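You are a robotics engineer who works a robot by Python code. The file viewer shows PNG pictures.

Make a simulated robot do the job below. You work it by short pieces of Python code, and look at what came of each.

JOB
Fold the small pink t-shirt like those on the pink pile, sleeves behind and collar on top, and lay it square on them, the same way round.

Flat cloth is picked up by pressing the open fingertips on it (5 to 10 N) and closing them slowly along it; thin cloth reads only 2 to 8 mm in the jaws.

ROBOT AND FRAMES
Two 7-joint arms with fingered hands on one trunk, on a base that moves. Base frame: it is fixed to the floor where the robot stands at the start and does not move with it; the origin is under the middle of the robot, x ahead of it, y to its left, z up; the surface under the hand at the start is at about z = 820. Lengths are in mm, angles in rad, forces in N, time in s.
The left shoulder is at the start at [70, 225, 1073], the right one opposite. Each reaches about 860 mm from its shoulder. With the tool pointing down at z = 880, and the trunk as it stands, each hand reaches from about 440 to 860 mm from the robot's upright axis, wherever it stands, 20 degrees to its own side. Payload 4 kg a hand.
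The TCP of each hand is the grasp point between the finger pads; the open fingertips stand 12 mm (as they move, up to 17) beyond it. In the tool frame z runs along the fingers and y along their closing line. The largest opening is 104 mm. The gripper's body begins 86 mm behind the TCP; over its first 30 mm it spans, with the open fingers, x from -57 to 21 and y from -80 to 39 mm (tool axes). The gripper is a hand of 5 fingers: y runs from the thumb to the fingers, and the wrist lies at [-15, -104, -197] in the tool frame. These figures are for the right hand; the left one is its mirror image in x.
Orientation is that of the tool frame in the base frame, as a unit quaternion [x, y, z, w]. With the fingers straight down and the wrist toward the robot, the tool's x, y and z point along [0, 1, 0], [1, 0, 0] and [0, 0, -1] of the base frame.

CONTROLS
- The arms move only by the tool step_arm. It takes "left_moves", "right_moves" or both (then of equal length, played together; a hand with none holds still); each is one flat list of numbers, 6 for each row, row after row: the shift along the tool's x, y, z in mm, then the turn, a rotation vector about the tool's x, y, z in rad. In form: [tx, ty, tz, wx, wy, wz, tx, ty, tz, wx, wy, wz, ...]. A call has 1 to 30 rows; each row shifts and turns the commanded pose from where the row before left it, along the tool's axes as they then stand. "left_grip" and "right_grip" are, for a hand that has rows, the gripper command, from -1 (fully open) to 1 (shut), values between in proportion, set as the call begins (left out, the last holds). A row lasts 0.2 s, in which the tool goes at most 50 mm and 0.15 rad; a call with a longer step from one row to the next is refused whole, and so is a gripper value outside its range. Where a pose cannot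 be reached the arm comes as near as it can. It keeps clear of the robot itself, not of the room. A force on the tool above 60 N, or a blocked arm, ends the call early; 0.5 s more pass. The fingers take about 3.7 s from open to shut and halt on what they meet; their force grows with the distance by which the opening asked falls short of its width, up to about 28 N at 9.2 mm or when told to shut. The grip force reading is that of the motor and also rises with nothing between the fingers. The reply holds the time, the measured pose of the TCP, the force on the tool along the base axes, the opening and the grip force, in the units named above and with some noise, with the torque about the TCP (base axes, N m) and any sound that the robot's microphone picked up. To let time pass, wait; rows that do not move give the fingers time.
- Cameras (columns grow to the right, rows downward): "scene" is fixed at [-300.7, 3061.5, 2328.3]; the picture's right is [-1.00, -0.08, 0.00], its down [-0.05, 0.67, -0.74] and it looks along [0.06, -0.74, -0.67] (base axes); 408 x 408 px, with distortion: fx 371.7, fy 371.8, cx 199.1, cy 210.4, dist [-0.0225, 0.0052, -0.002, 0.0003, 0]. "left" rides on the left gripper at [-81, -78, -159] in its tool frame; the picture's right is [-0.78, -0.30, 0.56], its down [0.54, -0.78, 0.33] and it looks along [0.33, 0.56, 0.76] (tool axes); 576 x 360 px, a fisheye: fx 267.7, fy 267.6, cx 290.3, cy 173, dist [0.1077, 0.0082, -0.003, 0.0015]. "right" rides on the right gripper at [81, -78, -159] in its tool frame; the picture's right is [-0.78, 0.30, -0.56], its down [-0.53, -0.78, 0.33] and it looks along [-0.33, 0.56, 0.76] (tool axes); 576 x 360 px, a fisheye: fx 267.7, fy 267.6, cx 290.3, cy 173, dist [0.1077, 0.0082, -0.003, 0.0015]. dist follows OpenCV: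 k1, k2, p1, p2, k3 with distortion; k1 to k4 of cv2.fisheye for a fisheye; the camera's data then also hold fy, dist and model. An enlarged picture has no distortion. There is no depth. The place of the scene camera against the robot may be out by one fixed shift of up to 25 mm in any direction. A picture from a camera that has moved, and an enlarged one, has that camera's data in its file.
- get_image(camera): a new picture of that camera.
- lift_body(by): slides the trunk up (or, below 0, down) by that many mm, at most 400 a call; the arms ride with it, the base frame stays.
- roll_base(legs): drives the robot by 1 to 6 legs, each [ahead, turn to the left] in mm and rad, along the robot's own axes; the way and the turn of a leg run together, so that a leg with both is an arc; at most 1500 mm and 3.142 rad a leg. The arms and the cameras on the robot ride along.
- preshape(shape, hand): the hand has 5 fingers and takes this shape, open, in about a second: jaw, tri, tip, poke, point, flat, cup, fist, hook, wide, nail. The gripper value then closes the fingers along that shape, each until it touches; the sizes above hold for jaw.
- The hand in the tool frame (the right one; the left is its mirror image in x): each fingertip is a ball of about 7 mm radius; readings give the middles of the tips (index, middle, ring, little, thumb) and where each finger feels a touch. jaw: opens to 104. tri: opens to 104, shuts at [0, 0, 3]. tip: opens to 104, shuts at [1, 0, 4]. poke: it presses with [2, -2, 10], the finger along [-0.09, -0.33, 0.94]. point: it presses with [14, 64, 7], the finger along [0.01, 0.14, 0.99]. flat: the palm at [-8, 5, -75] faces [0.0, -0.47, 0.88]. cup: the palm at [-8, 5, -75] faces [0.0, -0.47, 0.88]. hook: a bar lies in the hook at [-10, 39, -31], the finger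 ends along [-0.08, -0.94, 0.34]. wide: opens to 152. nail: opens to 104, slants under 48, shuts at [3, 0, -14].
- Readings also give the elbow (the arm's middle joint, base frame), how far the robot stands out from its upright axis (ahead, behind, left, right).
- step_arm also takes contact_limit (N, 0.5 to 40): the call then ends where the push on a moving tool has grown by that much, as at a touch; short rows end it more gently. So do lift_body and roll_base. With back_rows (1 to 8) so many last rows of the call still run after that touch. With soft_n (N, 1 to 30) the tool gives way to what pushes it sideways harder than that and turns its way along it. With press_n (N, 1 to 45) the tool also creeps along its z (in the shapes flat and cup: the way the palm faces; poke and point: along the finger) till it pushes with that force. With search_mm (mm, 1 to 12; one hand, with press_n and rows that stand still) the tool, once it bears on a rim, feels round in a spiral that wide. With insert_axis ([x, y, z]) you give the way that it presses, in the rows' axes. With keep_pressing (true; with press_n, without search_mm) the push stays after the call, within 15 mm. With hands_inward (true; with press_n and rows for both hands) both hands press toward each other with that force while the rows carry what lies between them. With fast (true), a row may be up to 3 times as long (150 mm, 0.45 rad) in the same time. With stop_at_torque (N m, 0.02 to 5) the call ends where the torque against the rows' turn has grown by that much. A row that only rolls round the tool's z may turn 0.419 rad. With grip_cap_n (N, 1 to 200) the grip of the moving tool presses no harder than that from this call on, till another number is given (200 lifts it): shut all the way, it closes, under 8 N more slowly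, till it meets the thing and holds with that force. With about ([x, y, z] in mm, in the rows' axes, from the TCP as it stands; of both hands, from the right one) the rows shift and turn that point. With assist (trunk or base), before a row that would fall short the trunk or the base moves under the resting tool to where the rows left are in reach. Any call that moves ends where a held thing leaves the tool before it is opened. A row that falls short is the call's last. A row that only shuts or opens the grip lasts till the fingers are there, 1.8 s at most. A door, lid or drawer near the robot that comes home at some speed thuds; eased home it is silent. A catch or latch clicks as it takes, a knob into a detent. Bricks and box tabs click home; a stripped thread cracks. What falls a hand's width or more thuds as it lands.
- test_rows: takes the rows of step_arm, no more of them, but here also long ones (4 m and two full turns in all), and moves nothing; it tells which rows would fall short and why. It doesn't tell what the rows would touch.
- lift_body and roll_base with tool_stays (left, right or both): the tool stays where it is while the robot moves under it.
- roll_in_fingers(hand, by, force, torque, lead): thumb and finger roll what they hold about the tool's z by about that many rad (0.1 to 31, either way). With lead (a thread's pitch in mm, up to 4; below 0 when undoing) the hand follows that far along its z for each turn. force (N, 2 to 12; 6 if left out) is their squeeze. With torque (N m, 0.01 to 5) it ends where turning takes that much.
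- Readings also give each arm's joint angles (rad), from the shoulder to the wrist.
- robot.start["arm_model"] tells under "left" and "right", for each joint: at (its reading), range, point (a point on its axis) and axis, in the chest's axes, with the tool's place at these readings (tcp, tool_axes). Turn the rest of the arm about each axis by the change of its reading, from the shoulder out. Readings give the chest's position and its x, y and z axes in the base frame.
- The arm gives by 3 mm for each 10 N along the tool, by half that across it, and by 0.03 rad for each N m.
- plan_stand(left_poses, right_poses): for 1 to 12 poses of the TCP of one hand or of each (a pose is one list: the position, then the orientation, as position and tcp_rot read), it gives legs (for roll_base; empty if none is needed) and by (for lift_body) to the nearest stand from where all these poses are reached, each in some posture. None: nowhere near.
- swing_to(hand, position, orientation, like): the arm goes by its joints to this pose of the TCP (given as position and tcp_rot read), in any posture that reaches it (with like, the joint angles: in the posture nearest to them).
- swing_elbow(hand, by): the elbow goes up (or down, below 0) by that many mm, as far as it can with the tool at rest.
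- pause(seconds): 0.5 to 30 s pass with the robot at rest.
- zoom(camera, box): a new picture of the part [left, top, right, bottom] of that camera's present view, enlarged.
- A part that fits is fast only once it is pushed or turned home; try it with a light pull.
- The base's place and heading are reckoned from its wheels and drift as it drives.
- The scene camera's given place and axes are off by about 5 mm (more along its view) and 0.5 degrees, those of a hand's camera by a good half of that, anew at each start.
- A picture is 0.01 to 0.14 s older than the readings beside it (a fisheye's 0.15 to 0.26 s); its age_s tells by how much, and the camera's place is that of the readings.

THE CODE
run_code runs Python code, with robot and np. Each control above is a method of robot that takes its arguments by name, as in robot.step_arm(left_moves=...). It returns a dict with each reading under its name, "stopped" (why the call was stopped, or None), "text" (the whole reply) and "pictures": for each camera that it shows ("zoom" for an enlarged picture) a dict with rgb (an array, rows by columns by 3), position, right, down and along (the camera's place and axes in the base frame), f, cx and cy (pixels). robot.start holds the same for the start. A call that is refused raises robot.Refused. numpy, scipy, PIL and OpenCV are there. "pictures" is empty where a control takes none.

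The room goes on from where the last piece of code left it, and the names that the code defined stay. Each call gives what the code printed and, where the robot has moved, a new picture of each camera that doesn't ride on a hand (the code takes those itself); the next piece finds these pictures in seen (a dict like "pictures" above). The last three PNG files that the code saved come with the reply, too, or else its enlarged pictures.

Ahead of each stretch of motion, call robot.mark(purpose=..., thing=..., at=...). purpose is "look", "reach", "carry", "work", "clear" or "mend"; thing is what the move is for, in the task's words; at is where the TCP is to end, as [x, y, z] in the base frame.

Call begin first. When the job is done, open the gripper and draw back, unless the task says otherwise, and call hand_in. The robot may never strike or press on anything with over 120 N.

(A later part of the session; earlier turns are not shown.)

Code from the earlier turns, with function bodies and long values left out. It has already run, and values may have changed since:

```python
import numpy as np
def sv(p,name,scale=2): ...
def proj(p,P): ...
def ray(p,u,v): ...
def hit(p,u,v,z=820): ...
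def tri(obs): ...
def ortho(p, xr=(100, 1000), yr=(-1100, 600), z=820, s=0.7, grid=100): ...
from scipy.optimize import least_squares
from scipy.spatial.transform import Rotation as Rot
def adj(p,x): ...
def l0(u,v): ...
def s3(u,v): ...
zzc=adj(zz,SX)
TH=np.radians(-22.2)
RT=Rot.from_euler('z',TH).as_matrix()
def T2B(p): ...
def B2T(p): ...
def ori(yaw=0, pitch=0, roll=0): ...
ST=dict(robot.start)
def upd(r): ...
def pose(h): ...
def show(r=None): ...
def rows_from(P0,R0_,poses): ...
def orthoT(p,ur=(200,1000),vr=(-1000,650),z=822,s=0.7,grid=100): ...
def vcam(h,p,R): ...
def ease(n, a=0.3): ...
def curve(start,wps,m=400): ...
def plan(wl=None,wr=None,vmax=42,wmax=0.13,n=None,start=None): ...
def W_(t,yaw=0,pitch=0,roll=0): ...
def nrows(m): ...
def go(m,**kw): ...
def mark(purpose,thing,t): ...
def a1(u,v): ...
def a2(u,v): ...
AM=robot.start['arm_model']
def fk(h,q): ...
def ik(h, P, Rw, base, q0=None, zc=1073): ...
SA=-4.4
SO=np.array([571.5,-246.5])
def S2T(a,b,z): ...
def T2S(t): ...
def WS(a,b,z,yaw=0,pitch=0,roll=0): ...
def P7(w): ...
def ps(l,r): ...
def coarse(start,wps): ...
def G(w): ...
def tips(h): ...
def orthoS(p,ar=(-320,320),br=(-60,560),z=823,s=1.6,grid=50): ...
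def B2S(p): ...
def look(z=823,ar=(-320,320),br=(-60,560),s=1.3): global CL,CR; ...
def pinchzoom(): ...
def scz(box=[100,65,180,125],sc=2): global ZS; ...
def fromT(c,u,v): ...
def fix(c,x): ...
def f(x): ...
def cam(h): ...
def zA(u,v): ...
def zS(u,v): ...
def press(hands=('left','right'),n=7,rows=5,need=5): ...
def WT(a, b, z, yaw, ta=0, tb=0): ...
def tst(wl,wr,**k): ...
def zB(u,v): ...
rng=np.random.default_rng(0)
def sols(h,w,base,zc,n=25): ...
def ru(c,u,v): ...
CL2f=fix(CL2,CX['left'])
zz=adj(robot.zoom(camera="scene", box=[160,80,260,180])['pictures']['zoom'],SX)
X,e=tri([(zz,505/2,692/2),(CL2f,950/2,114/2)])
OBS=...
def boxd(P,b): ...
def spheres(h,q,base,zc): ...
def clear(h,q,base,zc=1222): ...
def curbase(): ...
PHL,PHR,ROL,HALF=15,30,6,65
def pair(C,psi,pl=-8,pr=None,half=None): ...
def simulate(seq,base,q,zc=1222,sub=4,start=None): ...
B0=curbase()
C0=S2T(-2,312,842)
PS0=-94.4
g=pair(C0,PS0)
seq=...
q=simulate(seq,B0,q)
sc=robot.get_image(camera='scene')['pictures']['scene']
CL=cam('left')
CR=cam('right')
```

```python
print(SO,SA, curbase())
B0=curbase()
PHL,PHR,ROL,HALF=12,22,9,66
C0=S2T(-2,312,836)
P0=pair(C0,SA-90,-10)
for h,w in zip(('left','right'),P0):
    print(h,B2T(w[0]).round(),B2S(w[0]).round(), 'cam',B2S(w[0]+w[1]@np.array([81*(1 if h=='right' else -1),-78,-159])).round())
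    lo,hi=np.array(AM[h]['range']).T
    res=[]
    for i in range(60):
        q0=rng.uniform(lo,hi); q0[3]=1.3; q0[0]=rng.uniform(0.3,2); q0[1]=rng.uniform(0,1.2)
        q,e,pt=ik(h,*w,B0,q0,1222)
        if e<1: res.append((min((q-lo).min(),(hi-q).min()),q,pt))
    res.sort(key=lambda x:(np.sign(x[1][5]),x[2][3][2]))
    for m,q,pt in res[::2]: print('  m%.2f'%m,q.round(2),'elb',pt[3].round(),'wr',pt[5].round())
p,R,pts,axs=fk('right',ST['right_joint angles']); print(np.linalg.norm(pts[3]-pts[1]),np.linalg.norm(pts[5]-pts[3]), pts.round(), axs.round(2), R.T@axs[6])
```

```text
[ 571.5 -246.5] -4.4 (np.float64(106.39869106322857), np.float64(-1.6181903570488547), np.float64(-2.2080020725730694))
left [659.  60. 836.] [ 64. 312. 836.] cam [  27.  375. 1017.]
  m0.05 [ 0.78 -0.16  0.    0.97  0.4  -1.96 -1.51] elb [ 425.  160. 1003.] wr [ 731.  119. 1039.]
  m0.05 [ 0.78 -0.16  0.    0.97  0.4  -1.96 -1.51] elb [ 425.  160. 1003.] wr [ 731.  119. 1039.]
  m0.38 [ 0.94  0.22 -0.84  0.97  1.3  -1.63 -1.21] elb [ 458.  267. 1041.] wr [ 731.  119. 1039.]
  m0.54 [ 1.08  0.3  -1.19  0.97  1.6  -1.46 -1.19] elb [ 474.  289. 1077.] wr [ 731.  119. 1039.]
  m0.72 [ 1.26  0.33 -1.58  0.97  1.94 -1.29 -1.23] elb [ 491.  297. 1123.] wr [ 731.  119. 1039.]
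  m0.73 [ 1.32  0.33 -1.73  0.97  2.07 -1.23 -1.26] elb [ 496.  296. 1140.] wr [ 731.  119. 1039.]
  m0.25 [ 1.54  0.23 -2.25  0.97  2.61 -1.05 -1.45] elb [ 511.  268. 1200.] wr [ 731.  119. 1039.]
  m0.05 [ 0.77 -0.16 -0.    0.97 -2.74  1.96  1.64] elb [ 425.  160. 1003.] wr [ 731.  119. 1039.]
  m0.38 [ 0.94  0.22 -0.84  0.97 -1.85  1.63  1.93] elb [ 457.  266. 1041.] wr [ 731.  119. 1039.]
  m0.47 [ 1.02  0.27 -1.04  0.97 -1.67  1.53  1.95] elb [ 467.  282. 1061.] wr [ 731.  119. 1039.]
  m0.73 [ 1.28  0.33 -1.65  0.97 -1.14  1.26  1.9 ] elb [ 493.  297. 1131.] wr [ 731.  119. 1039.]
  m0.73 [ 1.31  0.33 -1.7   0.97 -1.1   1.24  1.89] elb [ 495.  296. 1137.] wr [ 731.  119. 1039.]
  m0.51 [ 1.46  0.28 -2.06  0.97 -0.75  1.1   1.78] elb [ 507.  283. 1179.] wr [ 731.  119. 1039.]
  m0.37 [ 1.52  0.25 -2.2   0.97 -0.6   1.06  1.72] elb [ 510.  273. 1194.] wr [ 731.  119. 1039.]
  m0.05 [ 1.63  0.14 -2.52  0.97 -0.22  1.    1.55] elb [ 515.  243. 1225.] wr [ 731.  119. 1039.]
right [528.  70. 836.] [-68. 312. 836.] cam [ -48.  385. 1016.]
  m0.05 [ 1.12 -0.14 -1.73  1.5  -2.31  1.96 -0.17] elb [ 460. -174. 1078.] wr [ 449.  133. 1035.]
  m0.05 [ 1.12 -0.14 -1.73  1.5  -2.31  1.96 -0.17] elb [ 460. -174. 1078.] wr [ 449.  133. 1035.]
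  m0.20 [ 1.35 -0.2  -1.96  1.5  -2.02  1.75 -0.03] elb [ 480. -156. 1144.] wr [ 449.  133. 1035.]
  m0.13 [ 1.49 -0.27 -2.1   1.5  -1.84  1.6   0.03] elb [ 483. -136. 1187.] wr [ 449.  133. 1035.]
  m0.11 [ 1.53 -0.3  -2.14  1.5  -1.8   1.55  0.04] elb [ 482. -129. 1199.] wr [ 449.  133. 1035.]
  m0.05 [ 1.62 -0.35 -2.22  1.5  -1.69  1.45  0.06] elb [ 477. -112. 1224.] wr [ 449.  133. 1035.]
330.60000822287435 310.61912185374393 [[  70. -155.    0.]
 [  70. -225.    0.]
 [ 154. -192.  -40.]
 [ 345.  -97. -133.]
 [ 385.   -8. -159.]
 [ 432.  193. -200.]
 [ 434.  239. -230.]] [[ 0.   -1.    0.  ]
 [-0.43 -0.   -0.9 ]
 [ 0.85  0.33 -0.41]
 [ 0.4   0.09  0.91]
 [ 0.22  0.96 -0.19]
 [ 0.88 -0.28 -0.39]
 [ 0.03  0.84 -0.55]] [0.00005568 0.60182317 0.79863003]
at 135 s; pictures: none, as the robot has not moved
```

```python
def drive(base,legs,n=1):
    out=[]; u,v,th=base
    for d,t in legs:
        for i in range(n):
            dd,tt=d/n,np.degrees(t)/n
            ch=dd*(np.sinc(np.radians(tt)/2/np.pi))
            u+=ch*np.cos(np.radians(th+tt/2)); v+=ch*np.sin(np.radians(th+tt/2)); th+=tt; out.append((u,v,th))
    return out
def ride(w,b0,b1):
    Q=Rot.from_euler('z',b1[2]-b0[2],degrees=True).as_matrix()
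    return [(T2B([b1[0],b1[1],0])+Q@(p-T2B([b0[0],b0[1],0])),Q@R) for p,R in w]
def cen(w): 
    a,b=B2T(w[0][0]),B2T(w[1][0]); d=a-b; return ((a+b)/2).round(), round(np.degrees(np.arctan2(d[1],d[0]))-90,1)
def simbase(w,b0,legs,q,zc):
    for b in drive(b0,legs,4):
        print('  base',np.round(b),cen(ride(w,b0,b)),[clear(h,q[h],b,zc) for h in('left','right')], 'counter',round(np.hypot(b[0]+100,b[1]+420)-270))
    return ride(w,b0,b),b
PHL,PHR,ROL,HALF=8,34,8,66
C0=S2T(-2,310,836); psi0=SA-90
P0=pair(C0,psi0,-10)
q={'left':np.array(ST['left_joint angles']),'right':np.array(ST['right_joint angles'])}
cur=[pose('left'),pose('right')]
mid1=[WS(70,520,915,-90,-12),WS(-95,520,920,55,12)]
mid2=[WS(70,400,925,-94,-10),WS(-95,400,930,-10,0)]
pre=pair(C0+[0,0,45],psi0,-10)
print('reach'); q=simulate([mid1,mid2,pre,P0],B0,q,start=cur)
P1=pair(C0+[-10,-20,75],psi0,-5)
print('lift'); q=simulate([P1],B0,q,start=P0)
w,b=simbase(P1,B0,[[-130,-0.33]],q,1222)
P2=pair([455,-100,1020],-95,0); P3=pair([455,-80,1125],-60,10);P4=pair([455,-60,1125],-33,12)
print('hang'); q=simulate([P2,P3,P4],b,q,start=w)
w,b=simbase(P4,b,[[290,-0.98]],q,1222)
print('lay'); q=simulate([pair([392,-620,1095],-87,5),pair([398,-720,1030],-87,0),pair([403,-810,950],-87,-5),pair([406,-862,880],-87,-10)],b,q,start=w)
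print(tst([mid1[0],mid2[0],pre[0],P0[0],P1[0]],[mid1[1],mid2[1],pre[1],P0[1],P1[1]]))
```

```text
reach
  left [681. 267. 915.] [ 1.27  0.85 -1.37  1.29  1.8  -1.34 -1.25] err 0 elb [ 416.  448. 1158.] wr [ 701.  326. 1130.] {'shelf': (13, 'fore')}
  right [517. 279. 920.] [ 0.99 -0.22 -1.48  1.53  0.38 -1.12  0.83] err 0 elb [ 438. -149. 1049.] wr [ 437.  159. 1091.] {}
  left [672. 147. 925.] [ 1.3   0.68 -1.39  1.38  1.77 -1.29 -1.06] err 0 elb [ 452.  403. 1153.] wr [ 697.  213. 1137.] {'shelf': (7, 'fore')}
  right [507. 160. 930.] [ 1.17 -0.27 -1.57  1.61  0.57 -1.96  1.91] err 0 elb [ 459. -133. 1099.] wr [ 403.  171. 1127.] {}
  left [659.  58. 881.] [ 1.25  0.4  -1.43  1.13  1.81 -1.33 -1.05] err 0 elb [ 486.  319. 1127.] wr [ 721.  120. 1087.] {'shelf': (15, 'fore')}
  right [527.  68. 881.] [ 1.26 -0.11 -1.75  1.66  0.89 -1.96  2.86] err 0 elb [ 478. -185. 1119.] wr [ 434.  120. 1077.] {}
  left [659.  58. 836.] [ 1.19  0.36 -1.45  1.05  1.79 -1.28 -1.12] err 0 elb [ 482.  308. 1107.] wr [ 721.  120. 1042.] {'shelf': (51, 'fore'), 'table': (37, 'hand')}
  right [527.  68. 836.] [ 1.2  -0.12 -1.83  1.59  0.83 -1.88  2.87] err 0 elb [ 470. -181. 1098.] wr [ 434.  120. 1032.] {'table': (38, 'hand')}
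lift
  left [649.  38. 911.] [ 1.26  0.43 -1.39  1.21  1.86 -1.32 -1.01] err 0 elb [ 484.  327. 1131.] wr [ 712.  117. 1110.] {'shelf': (29, 'fore'), 'table': (57, 'hand')}
  right [517.  48. 911.] [ 1.44 -0.13 -1.83  1.72  1.11 -1.96  2.95] err 0 elb [ 491. -178. 1174.] wr [ 425.  117. 1103.] {'table': (58, 'hand')}
  base [74.  1. -7.] (array([553.,   6., 911.]), np.float64(-99.1)) [{'shelf': (31, 'fore')}, {}] counter 186
  base [ 42.   6. -12.] (array([520., -28., 911.]), np.float64(-103.9)) [{'shelf': (34, 'fore')}, {}] counter 179
  base [ 10.  14. -16.] (array([484., -60., 911.]), np.float64(-108.6)) [{'shelf': (39, 'fore')}, {}] counter 178
  base [-20.  25. -21.] (array([445., -88., 911.]), np.float64(-113.3)) [{'shelf': (49, 'fore')}, {}] counter 182
hang
  left [ 521. -106. 1020.] [ 1.38  0.59 -1.3   1.43  1.88 -1.24 -0.63] err 0 elb [ 448.  266. 1173.] wr [ 586.  -10. 1211.] {'shelf': (0, 'fore')}
  right [ 389.  -94. 1020.] [ 1.71  0.01 -1.73  1.95  1.19 -1.95  2.62] err 0 elb [ 276. -312. 1265.] wr [ 299.   -8. 1205.] {}
  left [ 512.  -47. 1125.] [ 1.48  0.98 -1.23  1.95  1.6  -1.    0.19] err 0 elb [ 407.  382. 1212.] wr [ 495.   96. 1296.] {'shelf': (21, 'fore')}
  right [ 398. -113. 1125.] [ 1.96  0.23 -1.63  2.17  1.1  -1.73  1.98] err 0 elb [ 225. -372. 1344.] wr [ 259.  -67. 1294.] {}
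  left [ 491.   -5. 1125.] [ 1.5   1.11 -1.23  2.29  1.14 -1.14  0.93] err 0 elb [ 381.  419. 1217.] wr [ 405.  118. 1291.] {'shelf': (58, 'hand')}
  right [ 419. -115. 1125.] [ 1.91  0.45 -1.65  2.22  0.96 -1.31  1.52] err 0 elb [ 187. -432. 1324.] wr [ 269. -135. 1290.] {}
  base [ 43. -10. -35.] (array([ 484., -207., 1125.]), np.float64(-47.0)) [{'shelf': (34, 'hand')}, {}] counter 165
  base [ 97. -58. -49.] (array([ 477., -356., 1125.]), np.float64(-61.1)) [{'shelf': (-58, 'upper')}, {}] counter 142
  base [ 137. -118.  -63.] (array([ 433., -500., 1125.]), np.float64(-75.1)) [{'shelf': (-58, 'upper')}, {}] counter 114
  base [ 162. -186.  -77.] (array([ 356., -628., 1125.]), np.float64(-89.1)) [{'shelf': (-58, 'upper')}, {'mixer': (27, 'upper')}] counter 81
lay
  left [ 458. -617. 1095.] [ 1.47  1.19 -1.25  2.24  1.24 -1.14  0.84] err 0 elb [ 719. -277. 1213.] wr [ 508. -496. 1277.] {'shelf': (-58, 'upper')}
  right [ 326. -623. 1095.] [ 1.84  0.37 -1.66  2.09  1.01 -1.23  1.49] err 0 elb [ -72. -623. 1304.] wr [ 224. -535. 1273.] {'mixer': (32, 'upper')}
  left [ 464. -717. 1030.] [ 1.39  0.92 -1.34  1.82  1.21 -1.06  0.68] err 0 elb [ 688. -357. 1188.] wr [ 515. -612. 1221.] {'shelf': (-58, 'upper')}
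  right [ 332. -723. 1030.] [ 1.69  0.39 -1.74  1.75  1.04 -0.97  1.2 ] err 0 elb [ -77. -631. 1257.] wr [ 231. -650. 1215.] {'mixer': (42, 'upper')}
  left [ 469. -807.  950.] [ 1.32  0.63 -1.38  1.3   1.28 -0.97  0.42] err 0 elb [ 631. -429. 1158.] wr [ 521. -720. 1149.] {'shelf': (-48, 'upper'), 'wall': (66, 'hand')}
  right [ 337. -813.  950.] [ 1.52  0.28 -1.75  1.28  1.25 -0.76  0.81] err 0 elb [ -42. -634. 1203.] wr [ 236. -757. 1142.] {'mixer': (50, 'upper'), 'wall': (55, 'hand')}
  left [ 472. -859.  880.] [ 1.27  0.33 -1.35  0.71  1.42 -0.94  0.08] err 0 elb [ 551. -483. 1133.] wr [ 525. -789. 1086.] {'shelf': (-8, 'upper'), 'wall': (8, 'hand')}
  right [ 340. -865.  880.] [ 1.35  0.09 -1.64  0.74  1.53 -0.74  0.3 ] err 0 elb [  19. -620. 1147.] wr [ 240. -826. 1076.] {'wall': (-3, 'hand')}
['every row is in reach']
at 135 s; pictures: scene
```

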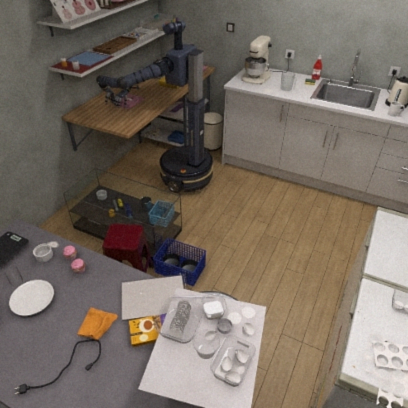

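```python
def swing(h,q,dz):
    p0,R0,pts,_=fk(h,q); lo,hi=np.array(AM[h]['range']).T; z=pts[3][2]; q=np.array(q)
    for zt in np.linspace(z,z+dz,8)[1:]:
        def f(x):
            p,R,pt,_=fk(h,x); return np.r_[p-p0,200*Rot.from_matrix(R@R0.T).as_rotvec(),0.1*(pt[3][2]-zt)]
        q=least_squares(f,np.clip(q,lo+.051,hi-.051),bounds=(lo+.05,hi-.05)).x
    return q
def whole(dz0,dz1,back=(-130,-0.33),fwd=(290,-0.98),zc=1222):
    q={'left':swing('left',ST['left_joint angles'],dz0),'right':np.array(ST['right_joint angles'])}
    print('swung',q['left'].round(2),clear('left',q['left'],B0,1222))
    print('reach'); q=simulate([mid1,mid2,pre,P0],B0,q,start=cur)
    print('lift'); q=simulate([P1],B0,q,start=P0)
    w,b=simbase(P1,B0,[back],q,zc)
    print('hang'); q=simulate([P2,P3,P4],b,q,start=w)
    if dz1:
        q['left']=swing('left',q['left'],dz1); print('swung',q['left'].round(2),fk('left',q['left'])[2][3].round())
    w,b=simbase(P4,b,[fwd],q,zc)
    print('lay'); q=simulate([pair([392,-620,1095],-87,5),pair([398,-720,1030],-87,0),pair([403,-810,950],-87,0),pair([406,-853,880],-87,0)],b,q,start=w)
P2=pair([440,-100,1010],-95,5); P3=pair([445,-80,1110],-60,15);P4=pair([455,-60,1125],-33,20)
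whole(-100,0)
```

```text
swung [ 0.78  0.68 -0.49  1.2   1.22 -1.7  -1.43] {'shelf': (60, 'fore')}
reach
  left [681. 267. 915.] [ 0.83  0.61 -0.49  1.29  1.24 -1.77 -1.27] err 0 elb [ 408.  392. 1049.] wr [ 701.  326. 1130.] {'shelf': (19, 'fore')}
  right [517. 279. 920.] [ 0.99 -0.22 -1.48  1.53  0.38 -1.12  0.83] err 0 elb [ 438. -149. 1049.] wr [ 437.  159. 1091.] {}
  left [672. 147. 925.] [ 0.86  0.43 -0.57  1.38  1.21 -1.76 -1.1 ] err 0 elb [ 432.  338. 1036.] wr [ 697.  213. 1137.] {'shelf': (12, 'fore')}
  right [507. 160. 930.] [ 1.17 -0.27 -1.57  1.61  0.57 -1.96  1.91] err 0 elb [ 459. -133. 1099.] wr [ 403.  171. 1127.] {}
  left [659.  58. 881.] [ 0.9   0.21 -0.68  1.13  1.17 -1.74 -1.08] err 0 elb [ 452.  266. 1033.] wr [ 721.  120. 1087.] {'shelf': (24, 'fore')}
  right [527.  68. 881.] [ 1.26 -0.11 -1.75  1.66  0.89 -1.96  2.86] err 0 elb [ 478. -185. 1119.] wr [ 434.  120. 1077.] {}
  left [659.  58. 836.] [ 0.86  0.19 -0.7   1.05  1.14 -1.66 -1.16] err 0 elb [ 445.  261. 1022.] wr [ 721.  120. 1042.] {'table': (37, 'hand')}
  right [527.  68. 836.] [ 1.2  -0.12 -1.83  1.59  0.83 -1.88  2.87] err 0 elb [ 470. -181. 1098.] wr [ 434.  120. 1032.] {'table': (38, 'hand')}
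lift
  left [649.  38. 911.] [ 0.89  0.2  -0.63  1.21  1.23 -1.76 -1.02] err 0 elb [ 451.  265. 1031.] wr [ 712.  117. 1110.] {'table': (57, 'hand'), 'shelf': (39, 'fore')}
  right [517.  48. 911.] [ 1.44 -0.13 -1.83  1.72  1.11 -1.96  2.95] err 0 elb [ 491. -178. 1174.] wr [ 425.  117. 1103.] {'table': (58, 'hand')}
  base [74.  1. -7.] (array([553.,   6., 911.]), np.float64(-99.1)) [{'shelf': (39, 'fore')}, {}] counter 186
  base [ 42.   6. -12.] (array([520., -28., 911.]), np.float64(-103.9)) [{'shelf': (39, 'fore')}, {}] counter 179
  base [ 10.  14. -16.] (array([484., -60., 911.]), np.float64(-108.6)) [{'shelf': (39, 'fore')}, {}] counter 178
  base [-20.  25. -21.] (array([445., -88., 911.]), np.float64(-113.3)) [{'shelf': (49, 'fore')}, {}] counter 182
hang
  left [ 506. -106. 1010.] [ 0.85  0.28 -0.42  1.52  1.29 -1.73 -0.64] err 0 elb [ 391.  197. 1026.] wr [ 572.    6. 1192.] {'shelf': (13, 'fore')}
  right [ 374.  -94. 1010.] [ 1.76 -0.06 -1.81  1.96  1.25 -1.96  2.68] err 0 elb [ 280. -289. 1280.] wr [ 285.    8. 1188.] {}
  left [ 502.  -47. 1110.] [ 0.74  0.4  -0.17  2.04  1.09 -1.68 -0.01] err 0 elb [ 376.  247. 1010.] wr [ 478.  109. 1269.] {'shelf': (36, 'fore')}
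  right [ 388. -113. 1110.] [ 2.03  0.17 -1.74  2.22  1.08 -1.73  2.09] err 0 elb [ 228. -350. 1364.] wr [ 242.  -55. 1269.] {}
  left [ 491.   -5. 1125.] [ 0.64  0.43 -0.13  2.38  0.72 -1.77  0.38] err 0 elb [357. 266. 992.] wr [ 387.  130. 1270.] {}
  right [ 419. -115. 1125.] [ 2.04  0.4  -1.8   2.28  0.82 -1.3   1.67] err 0 elb [ 186. -414. 1359.] wr [ 251. -123. 1272.] {}
  base [ 43. -10. -35.] (array([ 484., -207., 1125.]), np.float64(-47.0)) [{'shelf': (41, 'hand')}, {}] counter 165
  base [ 97. -58. -49.] (array([ 477., -356., 1125.]), np.float64(-61.1)) [{'shelf': (36, 'hand')}, {}] counter 142
  base [ 137. -118.  -63.] (array([ 433., -500., 1125.]), np.float64(-75.1)) [{'shelf': (53, 'fore')}, {}] counter 114
  base [ 162. -186.  -77.] (array([ 356., -628., 1125.]), np.float64(-89.1)) [{'tray': (69, 'upper')}, {'mixer': (52, 'upper')}] counter 81
lay
  left [ 458. -617. 1095.] [ 0.68  0.48 -0.11  2.24  0.85 -1.93  0.39] err 0 elb [ 587. -367. 1006.] wr [ 508. -496. 1277.] {'shelf': (50, 'fore')}
  right [ 326. -623. 1095.] [ 1.95  0.35 -1.77  2.09  1.04 -1.13  1.55] err 0 elb [ -70. -613. 1336.] wr [ 224. -535. 1273.] {'mixer': (53, 'upper')}
  left [ 464. -717. 1030.] [ 0.74  0.4  -0.27  1.82  0.71 -1.7   0.24] err 0 elb [ 565. -392. 1008.] wr [ 515. -612. 1221.] {'shelf': (52, 'fore')}
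  right [ 332. -723. 1030.] [ 1.79  0.36 -1.86  1.75  1.08 -0.88  1.26] err 0 elb [ -71. -627. 1285.] wr [ 231. -650. 1215.] {'mixer': (48, 'upper')}
  left [ 469. -807.  950.] [ 0.8   0.29 -0.35  1.38  0.62 -1.38  0.07] err 0 elb [ 536. -420. 1013.] wr [ 520. -702. 1141.] {'shelf': (66, 'fore')}
  right [ 337. -813.  950.] [ 1.61  0.28 -1.91  1.35  1.15 -0.66  1.  ] err 0 elb [ -41. -635. 1229.] wr [ 236. -740. 1135.] {'mixer': (56, 'upper'), 'wall': (61, 'hand')}
  left [ 472. -850.  880.] [ 0.84  0.21 -0.38  1.04  0.61 -1.14 -0.07] err 0 elb [ 513. -439. 1020.] wr [ 523. -745. 1071.] {'wall': (29, 'hand')}
  right [ 340. -856.  880.] [ 1.46  0.17 -1.93  1.03  1.26 -0.52  0.76] err 0 elb [  -7. -630. 1178.] wr [ 239. -783. 1065.] {'wall': (18, 'hand')}
at 135 s; pictures: none, as the robot has not moved
```

```python
PHL,PHR,ROL,HALF=8,34,8,66
C0=S2T(-2,310,836); P0=pair(C0,psi0,-10); pre=pair(C0+[0,0,45],psi0,-10)
mid1=[WS(68,520,897,-90,-12),WS(-92,530,910,55,12)]
mid2=[WS(68,400,900,-94,-10),WS(-95,400,915,-10,0)]
mark('reach','folded pink t-shirt, fold edge',B2T(P0[0][0]))
r=upd(robot.swing_elbow(hand='left',by=-100)); show(r); print(ST['left_joint angles'],B2T(ST['left_elbow']).round())
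t=tst([mid1[0],mid2[0],pre[0]],[mid1[1],mid2[1],pre[1]]); print(t)
if 'every row is in reach' in t[0]:
    m=plan([mid1[0],mid2[0],pre[0]],[mid1[1],mid2[1],pre[1]],wmax=0.145); print(nrows(m))
    go(m,left_grip=G(46),right_grip=G(46))
    for h in('left','right'): print(h,ST[h+'_joint angles'],B2T(ST[h+'_elbow']).round(),clear(h,ST[h+'_joint angles'],curbase(),ST['chest position'][2]))
    look(z=835,ar=(-180,180),br=(200,600),s=2)
```

```text
left T [674.9 327.6 870.8] z [ 0.02  0.26 -0.97] y [-0.07 -0.96 -0.26] F [-1.  -0.3  1.1] w 66.8 gf 0.0 elb [ 389.  410. 1049.]
right T [540.4 337.5 872.3] z [ 0.02  0.34 -0.94] y [0.07 0.94 0.34] F [ 0.8 -0.9 -1.6] w 68.2 gf 0.0 elb [ 445. -116. 1090.]
t 137.3 base [97.9, -41.7, -0.426] chest [94.6, -42.6, 1221.7]
[0.789, 0.682, -0.513, 1.192, 1.227, -1.7, -1.426] [ 389.  410. 1049.]
['every row is in reach']
25
left T [659.5  57.2 881.5] z [-0.12  0.18 -0.98] y [-0.21 -0.97 -0.15] F [-1.2  0.6  1. ] w 46.2 gf 0.1 elb [ 452.  269. 1038.]
right T [527.6  68.1 881. ] z [ 0.15  0.16 -0.97] y [ 0.49 -0.87 -0.07] F [-0.   0.1 -1.5] w 45.8 gf 0.0 elb [ 467. -189. 1096.]
t 142.7 base [97.9, -41.7, -0.426] chest [94.6, -43.0, 1222.3]
left [0.92, 0.227, -0.71, 1.126, 1.208, -1.717, -1.079] [ 452.  269. 1038.] {'shelf': (61, 'fore')}
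right [1.182, -0.106, -1.684, 1.644, 0.789, -2.012, 2.794] [ 467. -189. 1096.] {}
left S [ 64.4 309.6 881.5] tips [[55.0, 282.0, 874.0], [70.0, 279.0, 872.0], [88.0, 277.0, 872.0], [104.0, 271.0, 882.0], [69.0, 340.0, 884.0]]
right S [-67.9 310.3 881. ] tips [[-46.0, 289.0, 876.0], [-60.0, 281.0, 872.0], [-74.0, 269.0, 873.0], [-87.0, 258.0, 881.0], [-85.0, 337.0, 880.0]]
at 143 s; pictures: scene, hands.png, ortho.png
```

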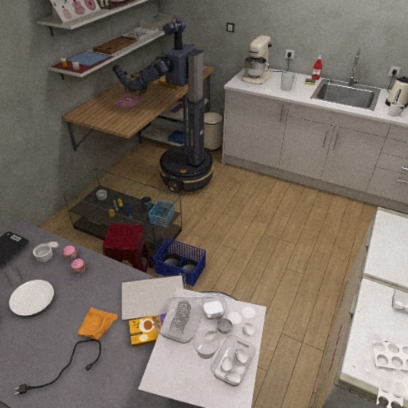

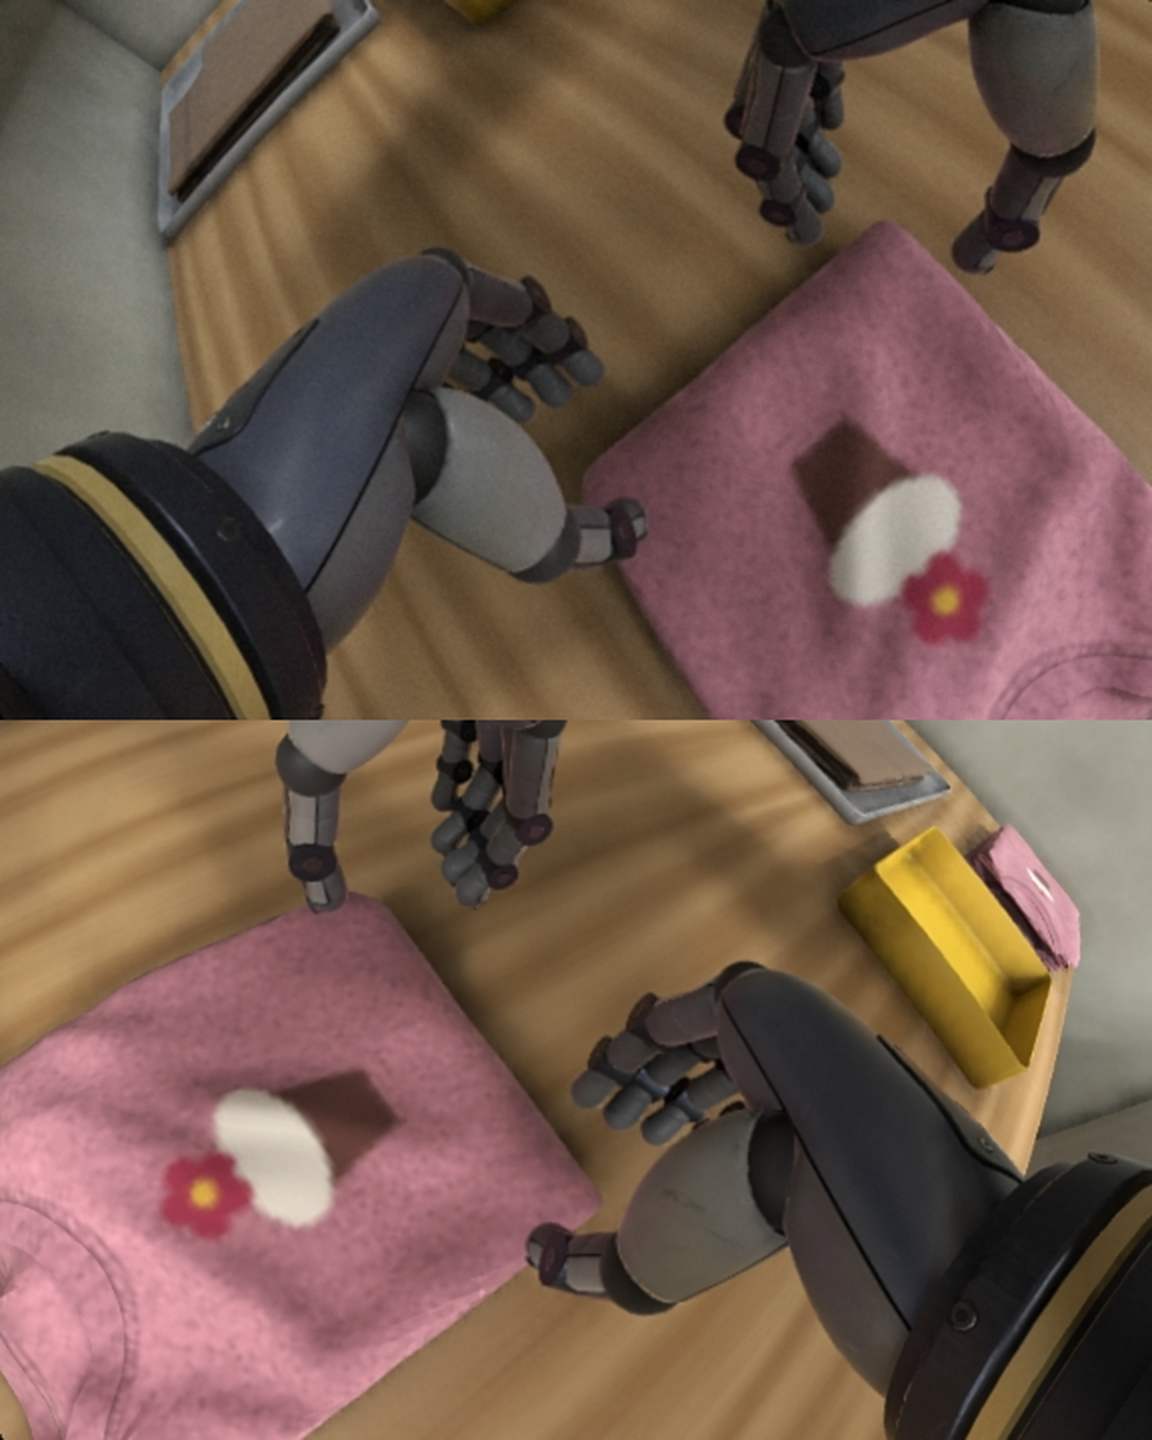

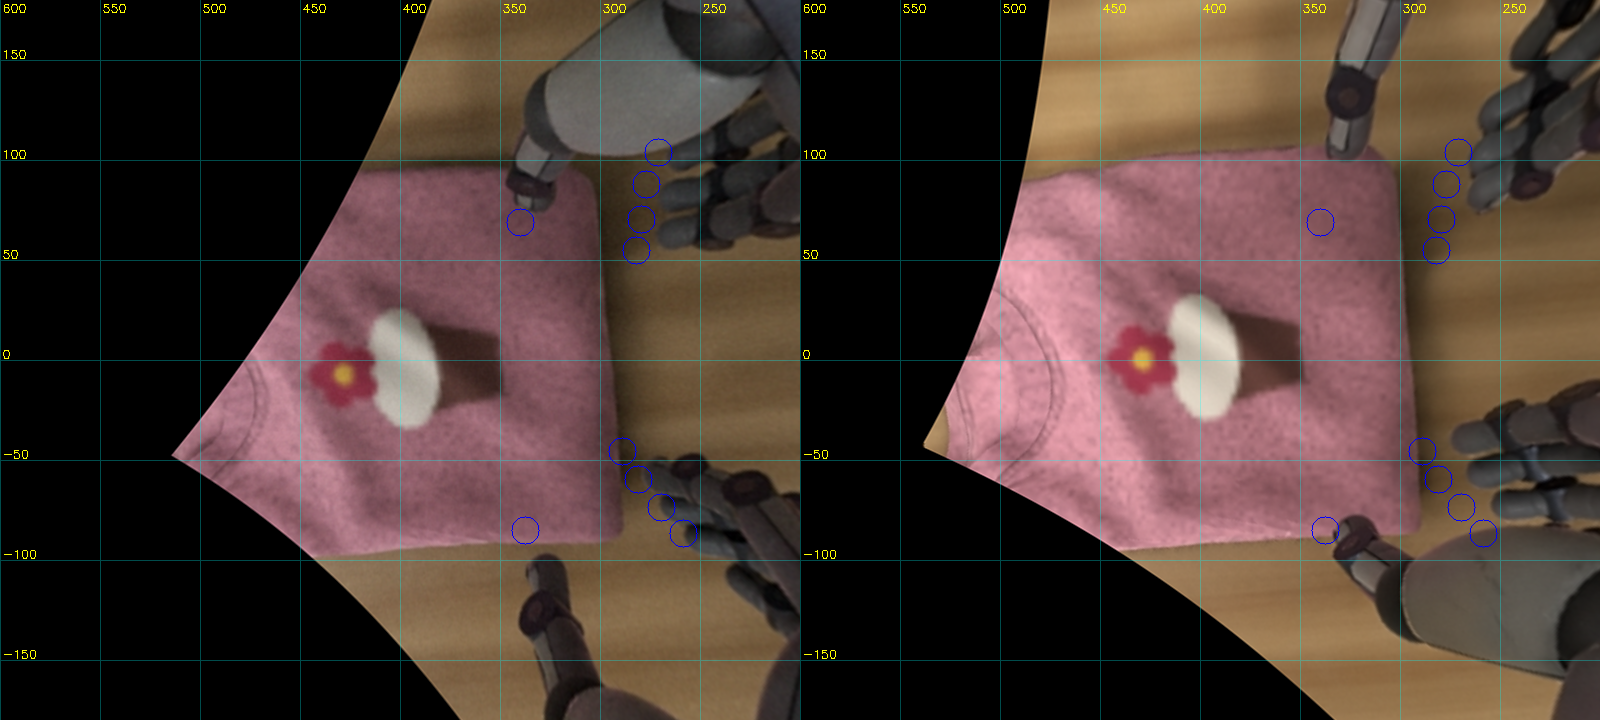

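```python
pairs={'dot':((946,600),(204,1193-720)),'cupfar':((793,463),(361,1071-720)),'cupnear':((848,422),(398,1118-720))}
for k,(a,b) in pairs.items():
    try:
        x=tri([CL,CR],[np.array(a)/2-0.25,np.array(b)/2-0.25])
        print(k,x)
    except Exception as e: print(e)
```

```text
tri() takes 1 positional argument but 2 were given
tri() takes 1 positional argument but 2 were given
tri() takes 1 positional argument but 2 were given
at 143 s; pictures: none, as the robot has not moved
```

```python
for k,(a,b) in pairs.items():
    x,e=tri([(CL,*(np.array(a)/2-0.25)),(CR,*(np.array(b)/2-0.25))]); print(k,B2S(x).round(1),B2T(x).round(1),np.round(e,1))
im=np.hstack([orthoS(c,(-150,150),(260,560),843,2.6,25) for c in(CL,CR)]); sv(im,'o2.png',1)
def hand(h,C,psi,toe,pp,rol=None):
    rol=ROL if rol is None else rol; s=1 if h=='left' else -1
    lf=np.array([-np.sin(np.radians(psi)),np.cos(np.radians(psi)),0]); f=T2B([np.cos(np.radians(psi)),np.sin(np.radians(psi)),0]); l=T2B(lf)
    R=Rot.from_rotvec(-l*np.radians(pp)).as_matrix()@Rot.from_rotvec(-f*s*np.radians(rol)).as_matrix()@ori(psi-s*toe,0,0)
    return T2B(C),R
psi1=-90.5
GL=hand('left',S2T(68,319,834),psi1,8,-3); GR=hand('right',S2T(-52,304,834),psi1,31,-6.5)
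for h,w in(('left',GL),('right',GR)):
    print(h,[B2S(w[0]+w[1]@np.array(t)).round(1).tolist() for t in ST[h+'_fingertips']], 'cam',B2S(w[0]+w[1]@np.array([81*(1 if h=='right' else -1),-78,-159])).round())
up=lambda w,d:(w[0]+T2B(d),w[1])
print(tst([up(GL,[0,0,22]),GL,up(GL,[0,12,0]),up(GL,[-10,-10,75])],[up(GR,[0,0,22]),GR,up(GR,[-8,12,0]),up(GR,[-18,-10,75])]))
```

```text
dot [ -5.  424.7 852.3] [599.1 177.3 852.3] [0.8 0.8]
cupfar [ 11.7 353.2 848.4] [610.3 104.8 848.4] [0.7 0.7]
cupnear [-13.7 351.9 854.1] [584.8 105.4 854.1] [0.5 0.5]
left [[60.2, 289.8, 830.3], [76.0, 288.3, 827.7], [93.3, 286.7, 827.9], [109.6, 282.9, 838.9], [70.5, 349.7, 832.5]] cam [  16.  395. 1006.]
right [[-29.7, 282.6, 830.0], [-43.6, 274.3, 826.9], [-57.2, 262.6, 828.0], [-69.9, 251.6, 837.5], [-69.5, 330.4, 831.7]] cam [ -51.  394. 1007.]
['every row is in reach']
at 143 s; pictures: scene, o2.png
```

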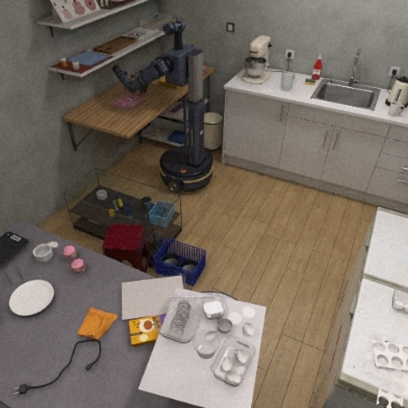

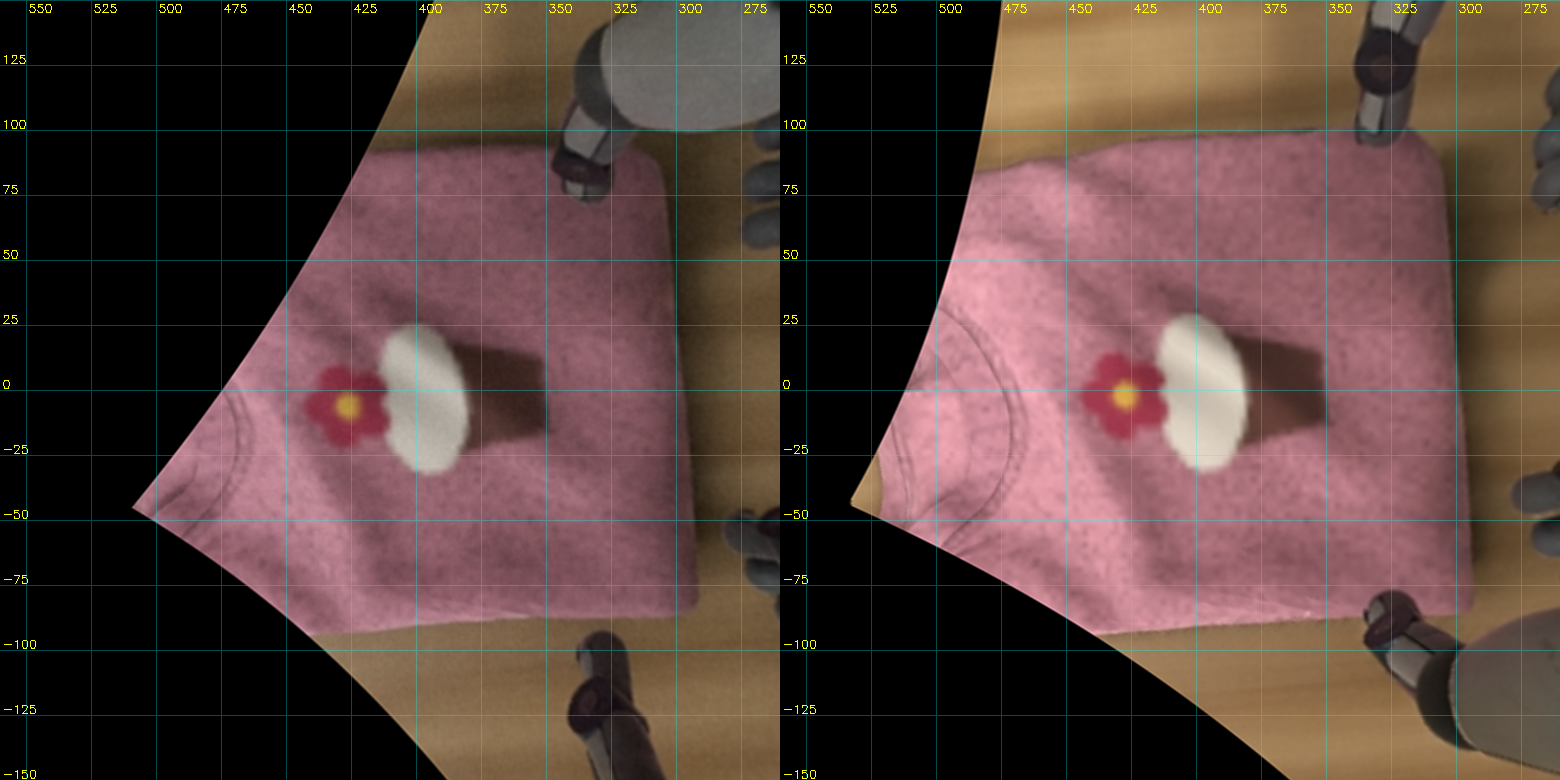

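```python
mark('reach','folded pink t-shirt, fold edge',B2T(GL[0]))
m=plan([up(GL,[0,0,28]),up(GL,[0,0,3])],[up(GR,[0,0,28]),up(GR,[0,0,3])],vmax=14); print(nrows(m))
r=go(m)
if not r['stopped']:
    ok=press(n=7,rows=4,need=5)
    show(ST)
    look(z=835,ar=(-150,150),br=(240,560),s=2.4)
```

```text
6
left T [662.8  66.2 837.9] z [-0.14  0.06 -0.99] y [-0.15 -0.99 -0.04] F [-0.5 -0.2  5.3] w 46.2 gf 0.0 elb [ 436.  277. 1018.]
right T [542.9  60.5 838.5] z [ 0.14  0.11 -0.98] y [ 0.5  -0.86 -0.03] F [-0.4 -0.6  2.1] w 45.8 gf 0.0 elb [ 451. -187. 1063.]
t 144.3 base [97.9, -41.7, -0.426] chest [93.7, -42.8, 1222.2]
press [5.7, 6.4] [837.7, 837.4]
left T [662.5  65.7 837.7] z [-0.14  0.06 -0.99] y [-0.15 -0.99 -0.04] F [-0.6  0.2  5.7] w 45.5 gf 0.0 elb [ 436.  277. 1018.]
right T [542.8  60.7 837.4] z [ 0.14  0.12 -0.98] y [ 0.5  -0.86 -0.03] F [-0.4  0.7  6.4] w 44.4 gf 0.1 elb [ 451. -189. 1062.]
t 145.6 base [97.9, -41.7, -0.426] chest [93.2, -42.8, 1222.0]
left S [ 66.8 318.2 837.7] tips [[59.0, 289.0, 834.0], [75.0, 288.0, 831.0], [92.0, 286.0, 831.0], [108.0, 282.0, 842.0], [69.0, 349.0, 836.0]]
right S [-52.2 304.1 837.4] tips [[-30.0, 283.0, 833.0], [-44.0, 274.0, 830.0], [-57.0, 263.0, 831.0], [-70.0, 252.0, 841.0], [-69.0, 329.0, 836.0]]
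at 146 s; pictures: scene, hands.png, ortho.png
```

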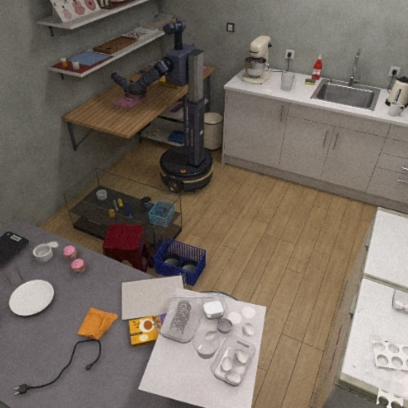

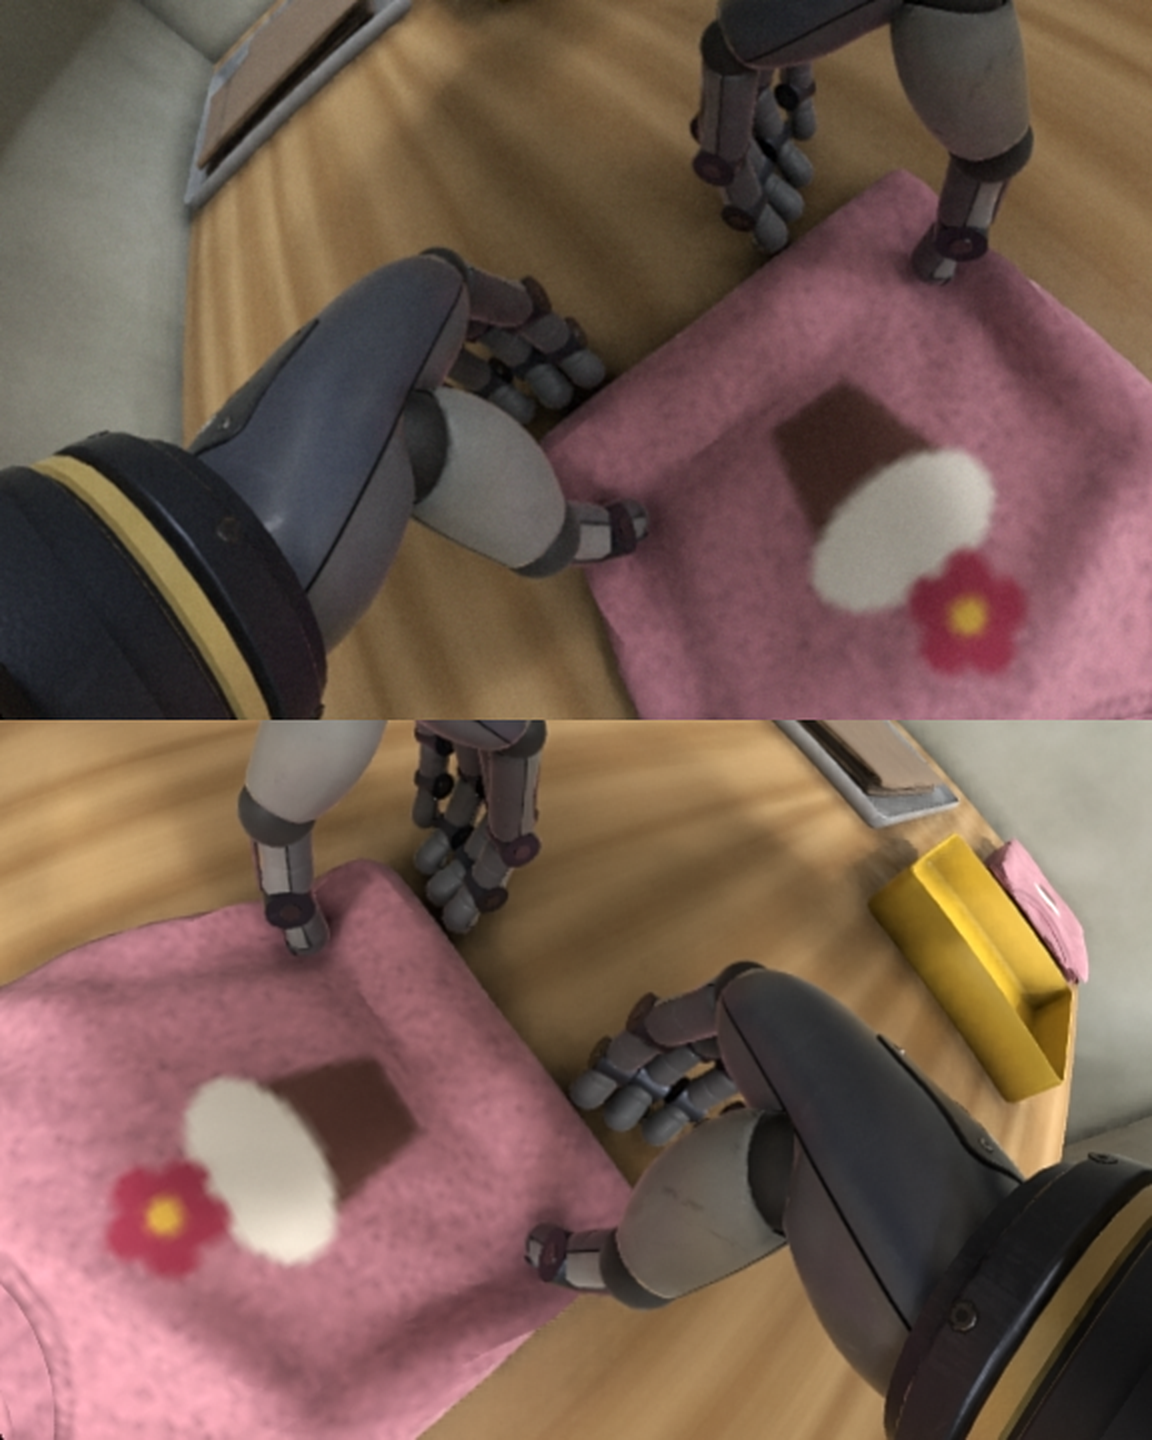

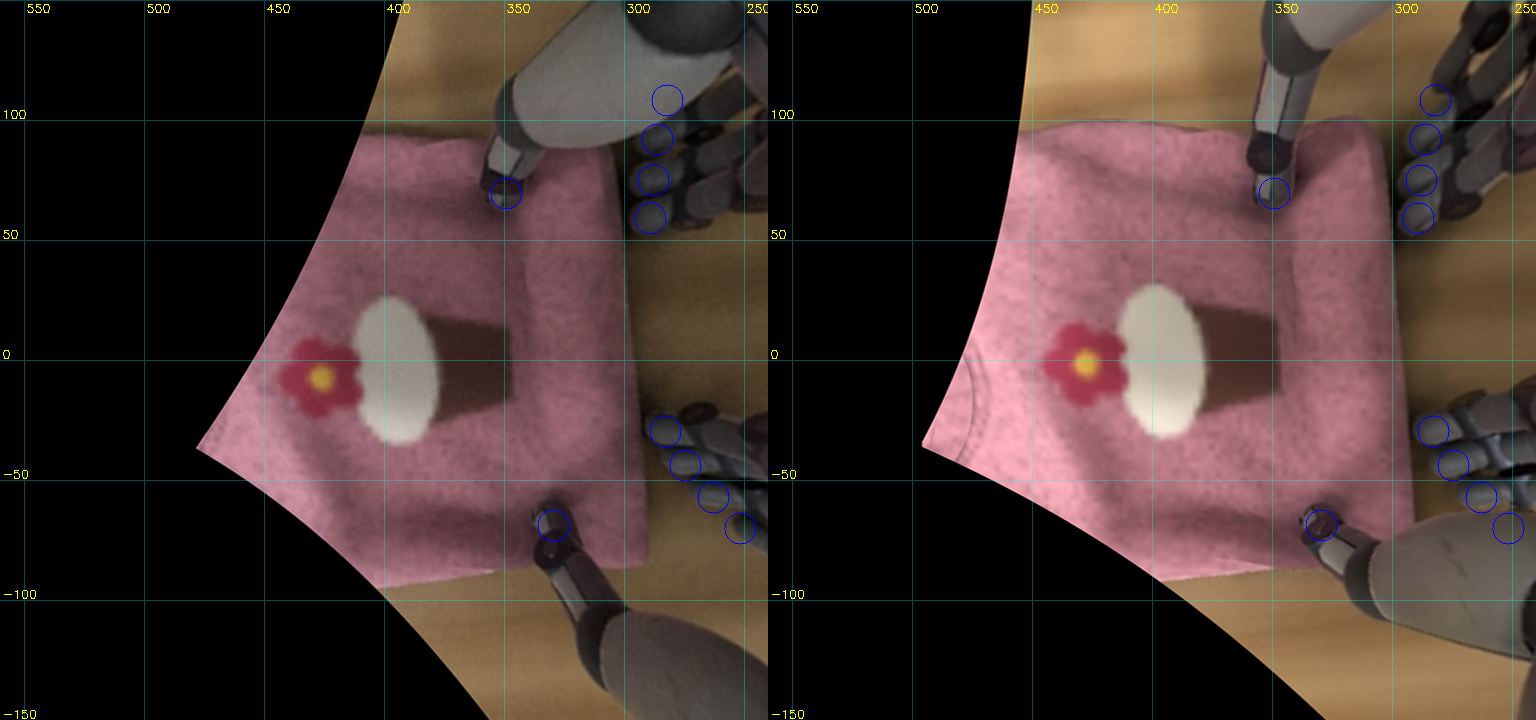

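```python
PRE_L,PRE_R=pose('left'),pose('right'); TH_L,TH_R=B2T(tips('left')[4]),B2T(tips('right')[4])
rows=[0,-2.6,0,0.025,0,0]*2+[0,-2.6,0,0,0,0]*4+[0]*6*4
r=upd(robot.step_arm(left_moves=rows,right_moves=rows,left_grip=1,right_grip=1,press_n=6,grip_cap_n=14)); show(r)
print([l for l in r['text'].split('\n') if 'touch' in l])
look(z=835,ar=(-150,150),br=(240,560),s=2.4)
```

```text
left T [664.   81.9 837.2] z [-0.14  0.11 -0.98] y [-0.16 -0.98 -0.09] F [-2.  -1.4  6.3] w 0.0 gf 14.2 elb [ 437.  282. 1022.]
right T [536.   73.8 838.1] z [ 0.12  0.15 -0.98] y [ 0.51 -0.86 -0.07] F [2.  0.2 5.3] w 0.0 gf 13.9 elb [ 448. -184. 1058.]
t 148.0 base [97.9, -41.7, -0.426] chest [93.2, -42.6, 1222.0]
[]
left S [ 67.  334.5 837.2] tips [[60.0, 329.0, 833.0], [77.0, 330.0, 830.0], [93.0, 333.0, 832.0], [111.0, 329.0, 843.0], [67.0, 348.0, 835.0]]
right S [-60.  316.6 838.1] tips [[-52.0, 314.0, 833.0], [-67.0, 307.0, 830.0], [-82.0, 302.0, 832.0], [-96.0, 290.0, 842.0], [-66.0, 328.0, 835.0]]
at 148 s; pictures: scene, hands.png, ortho.png
```

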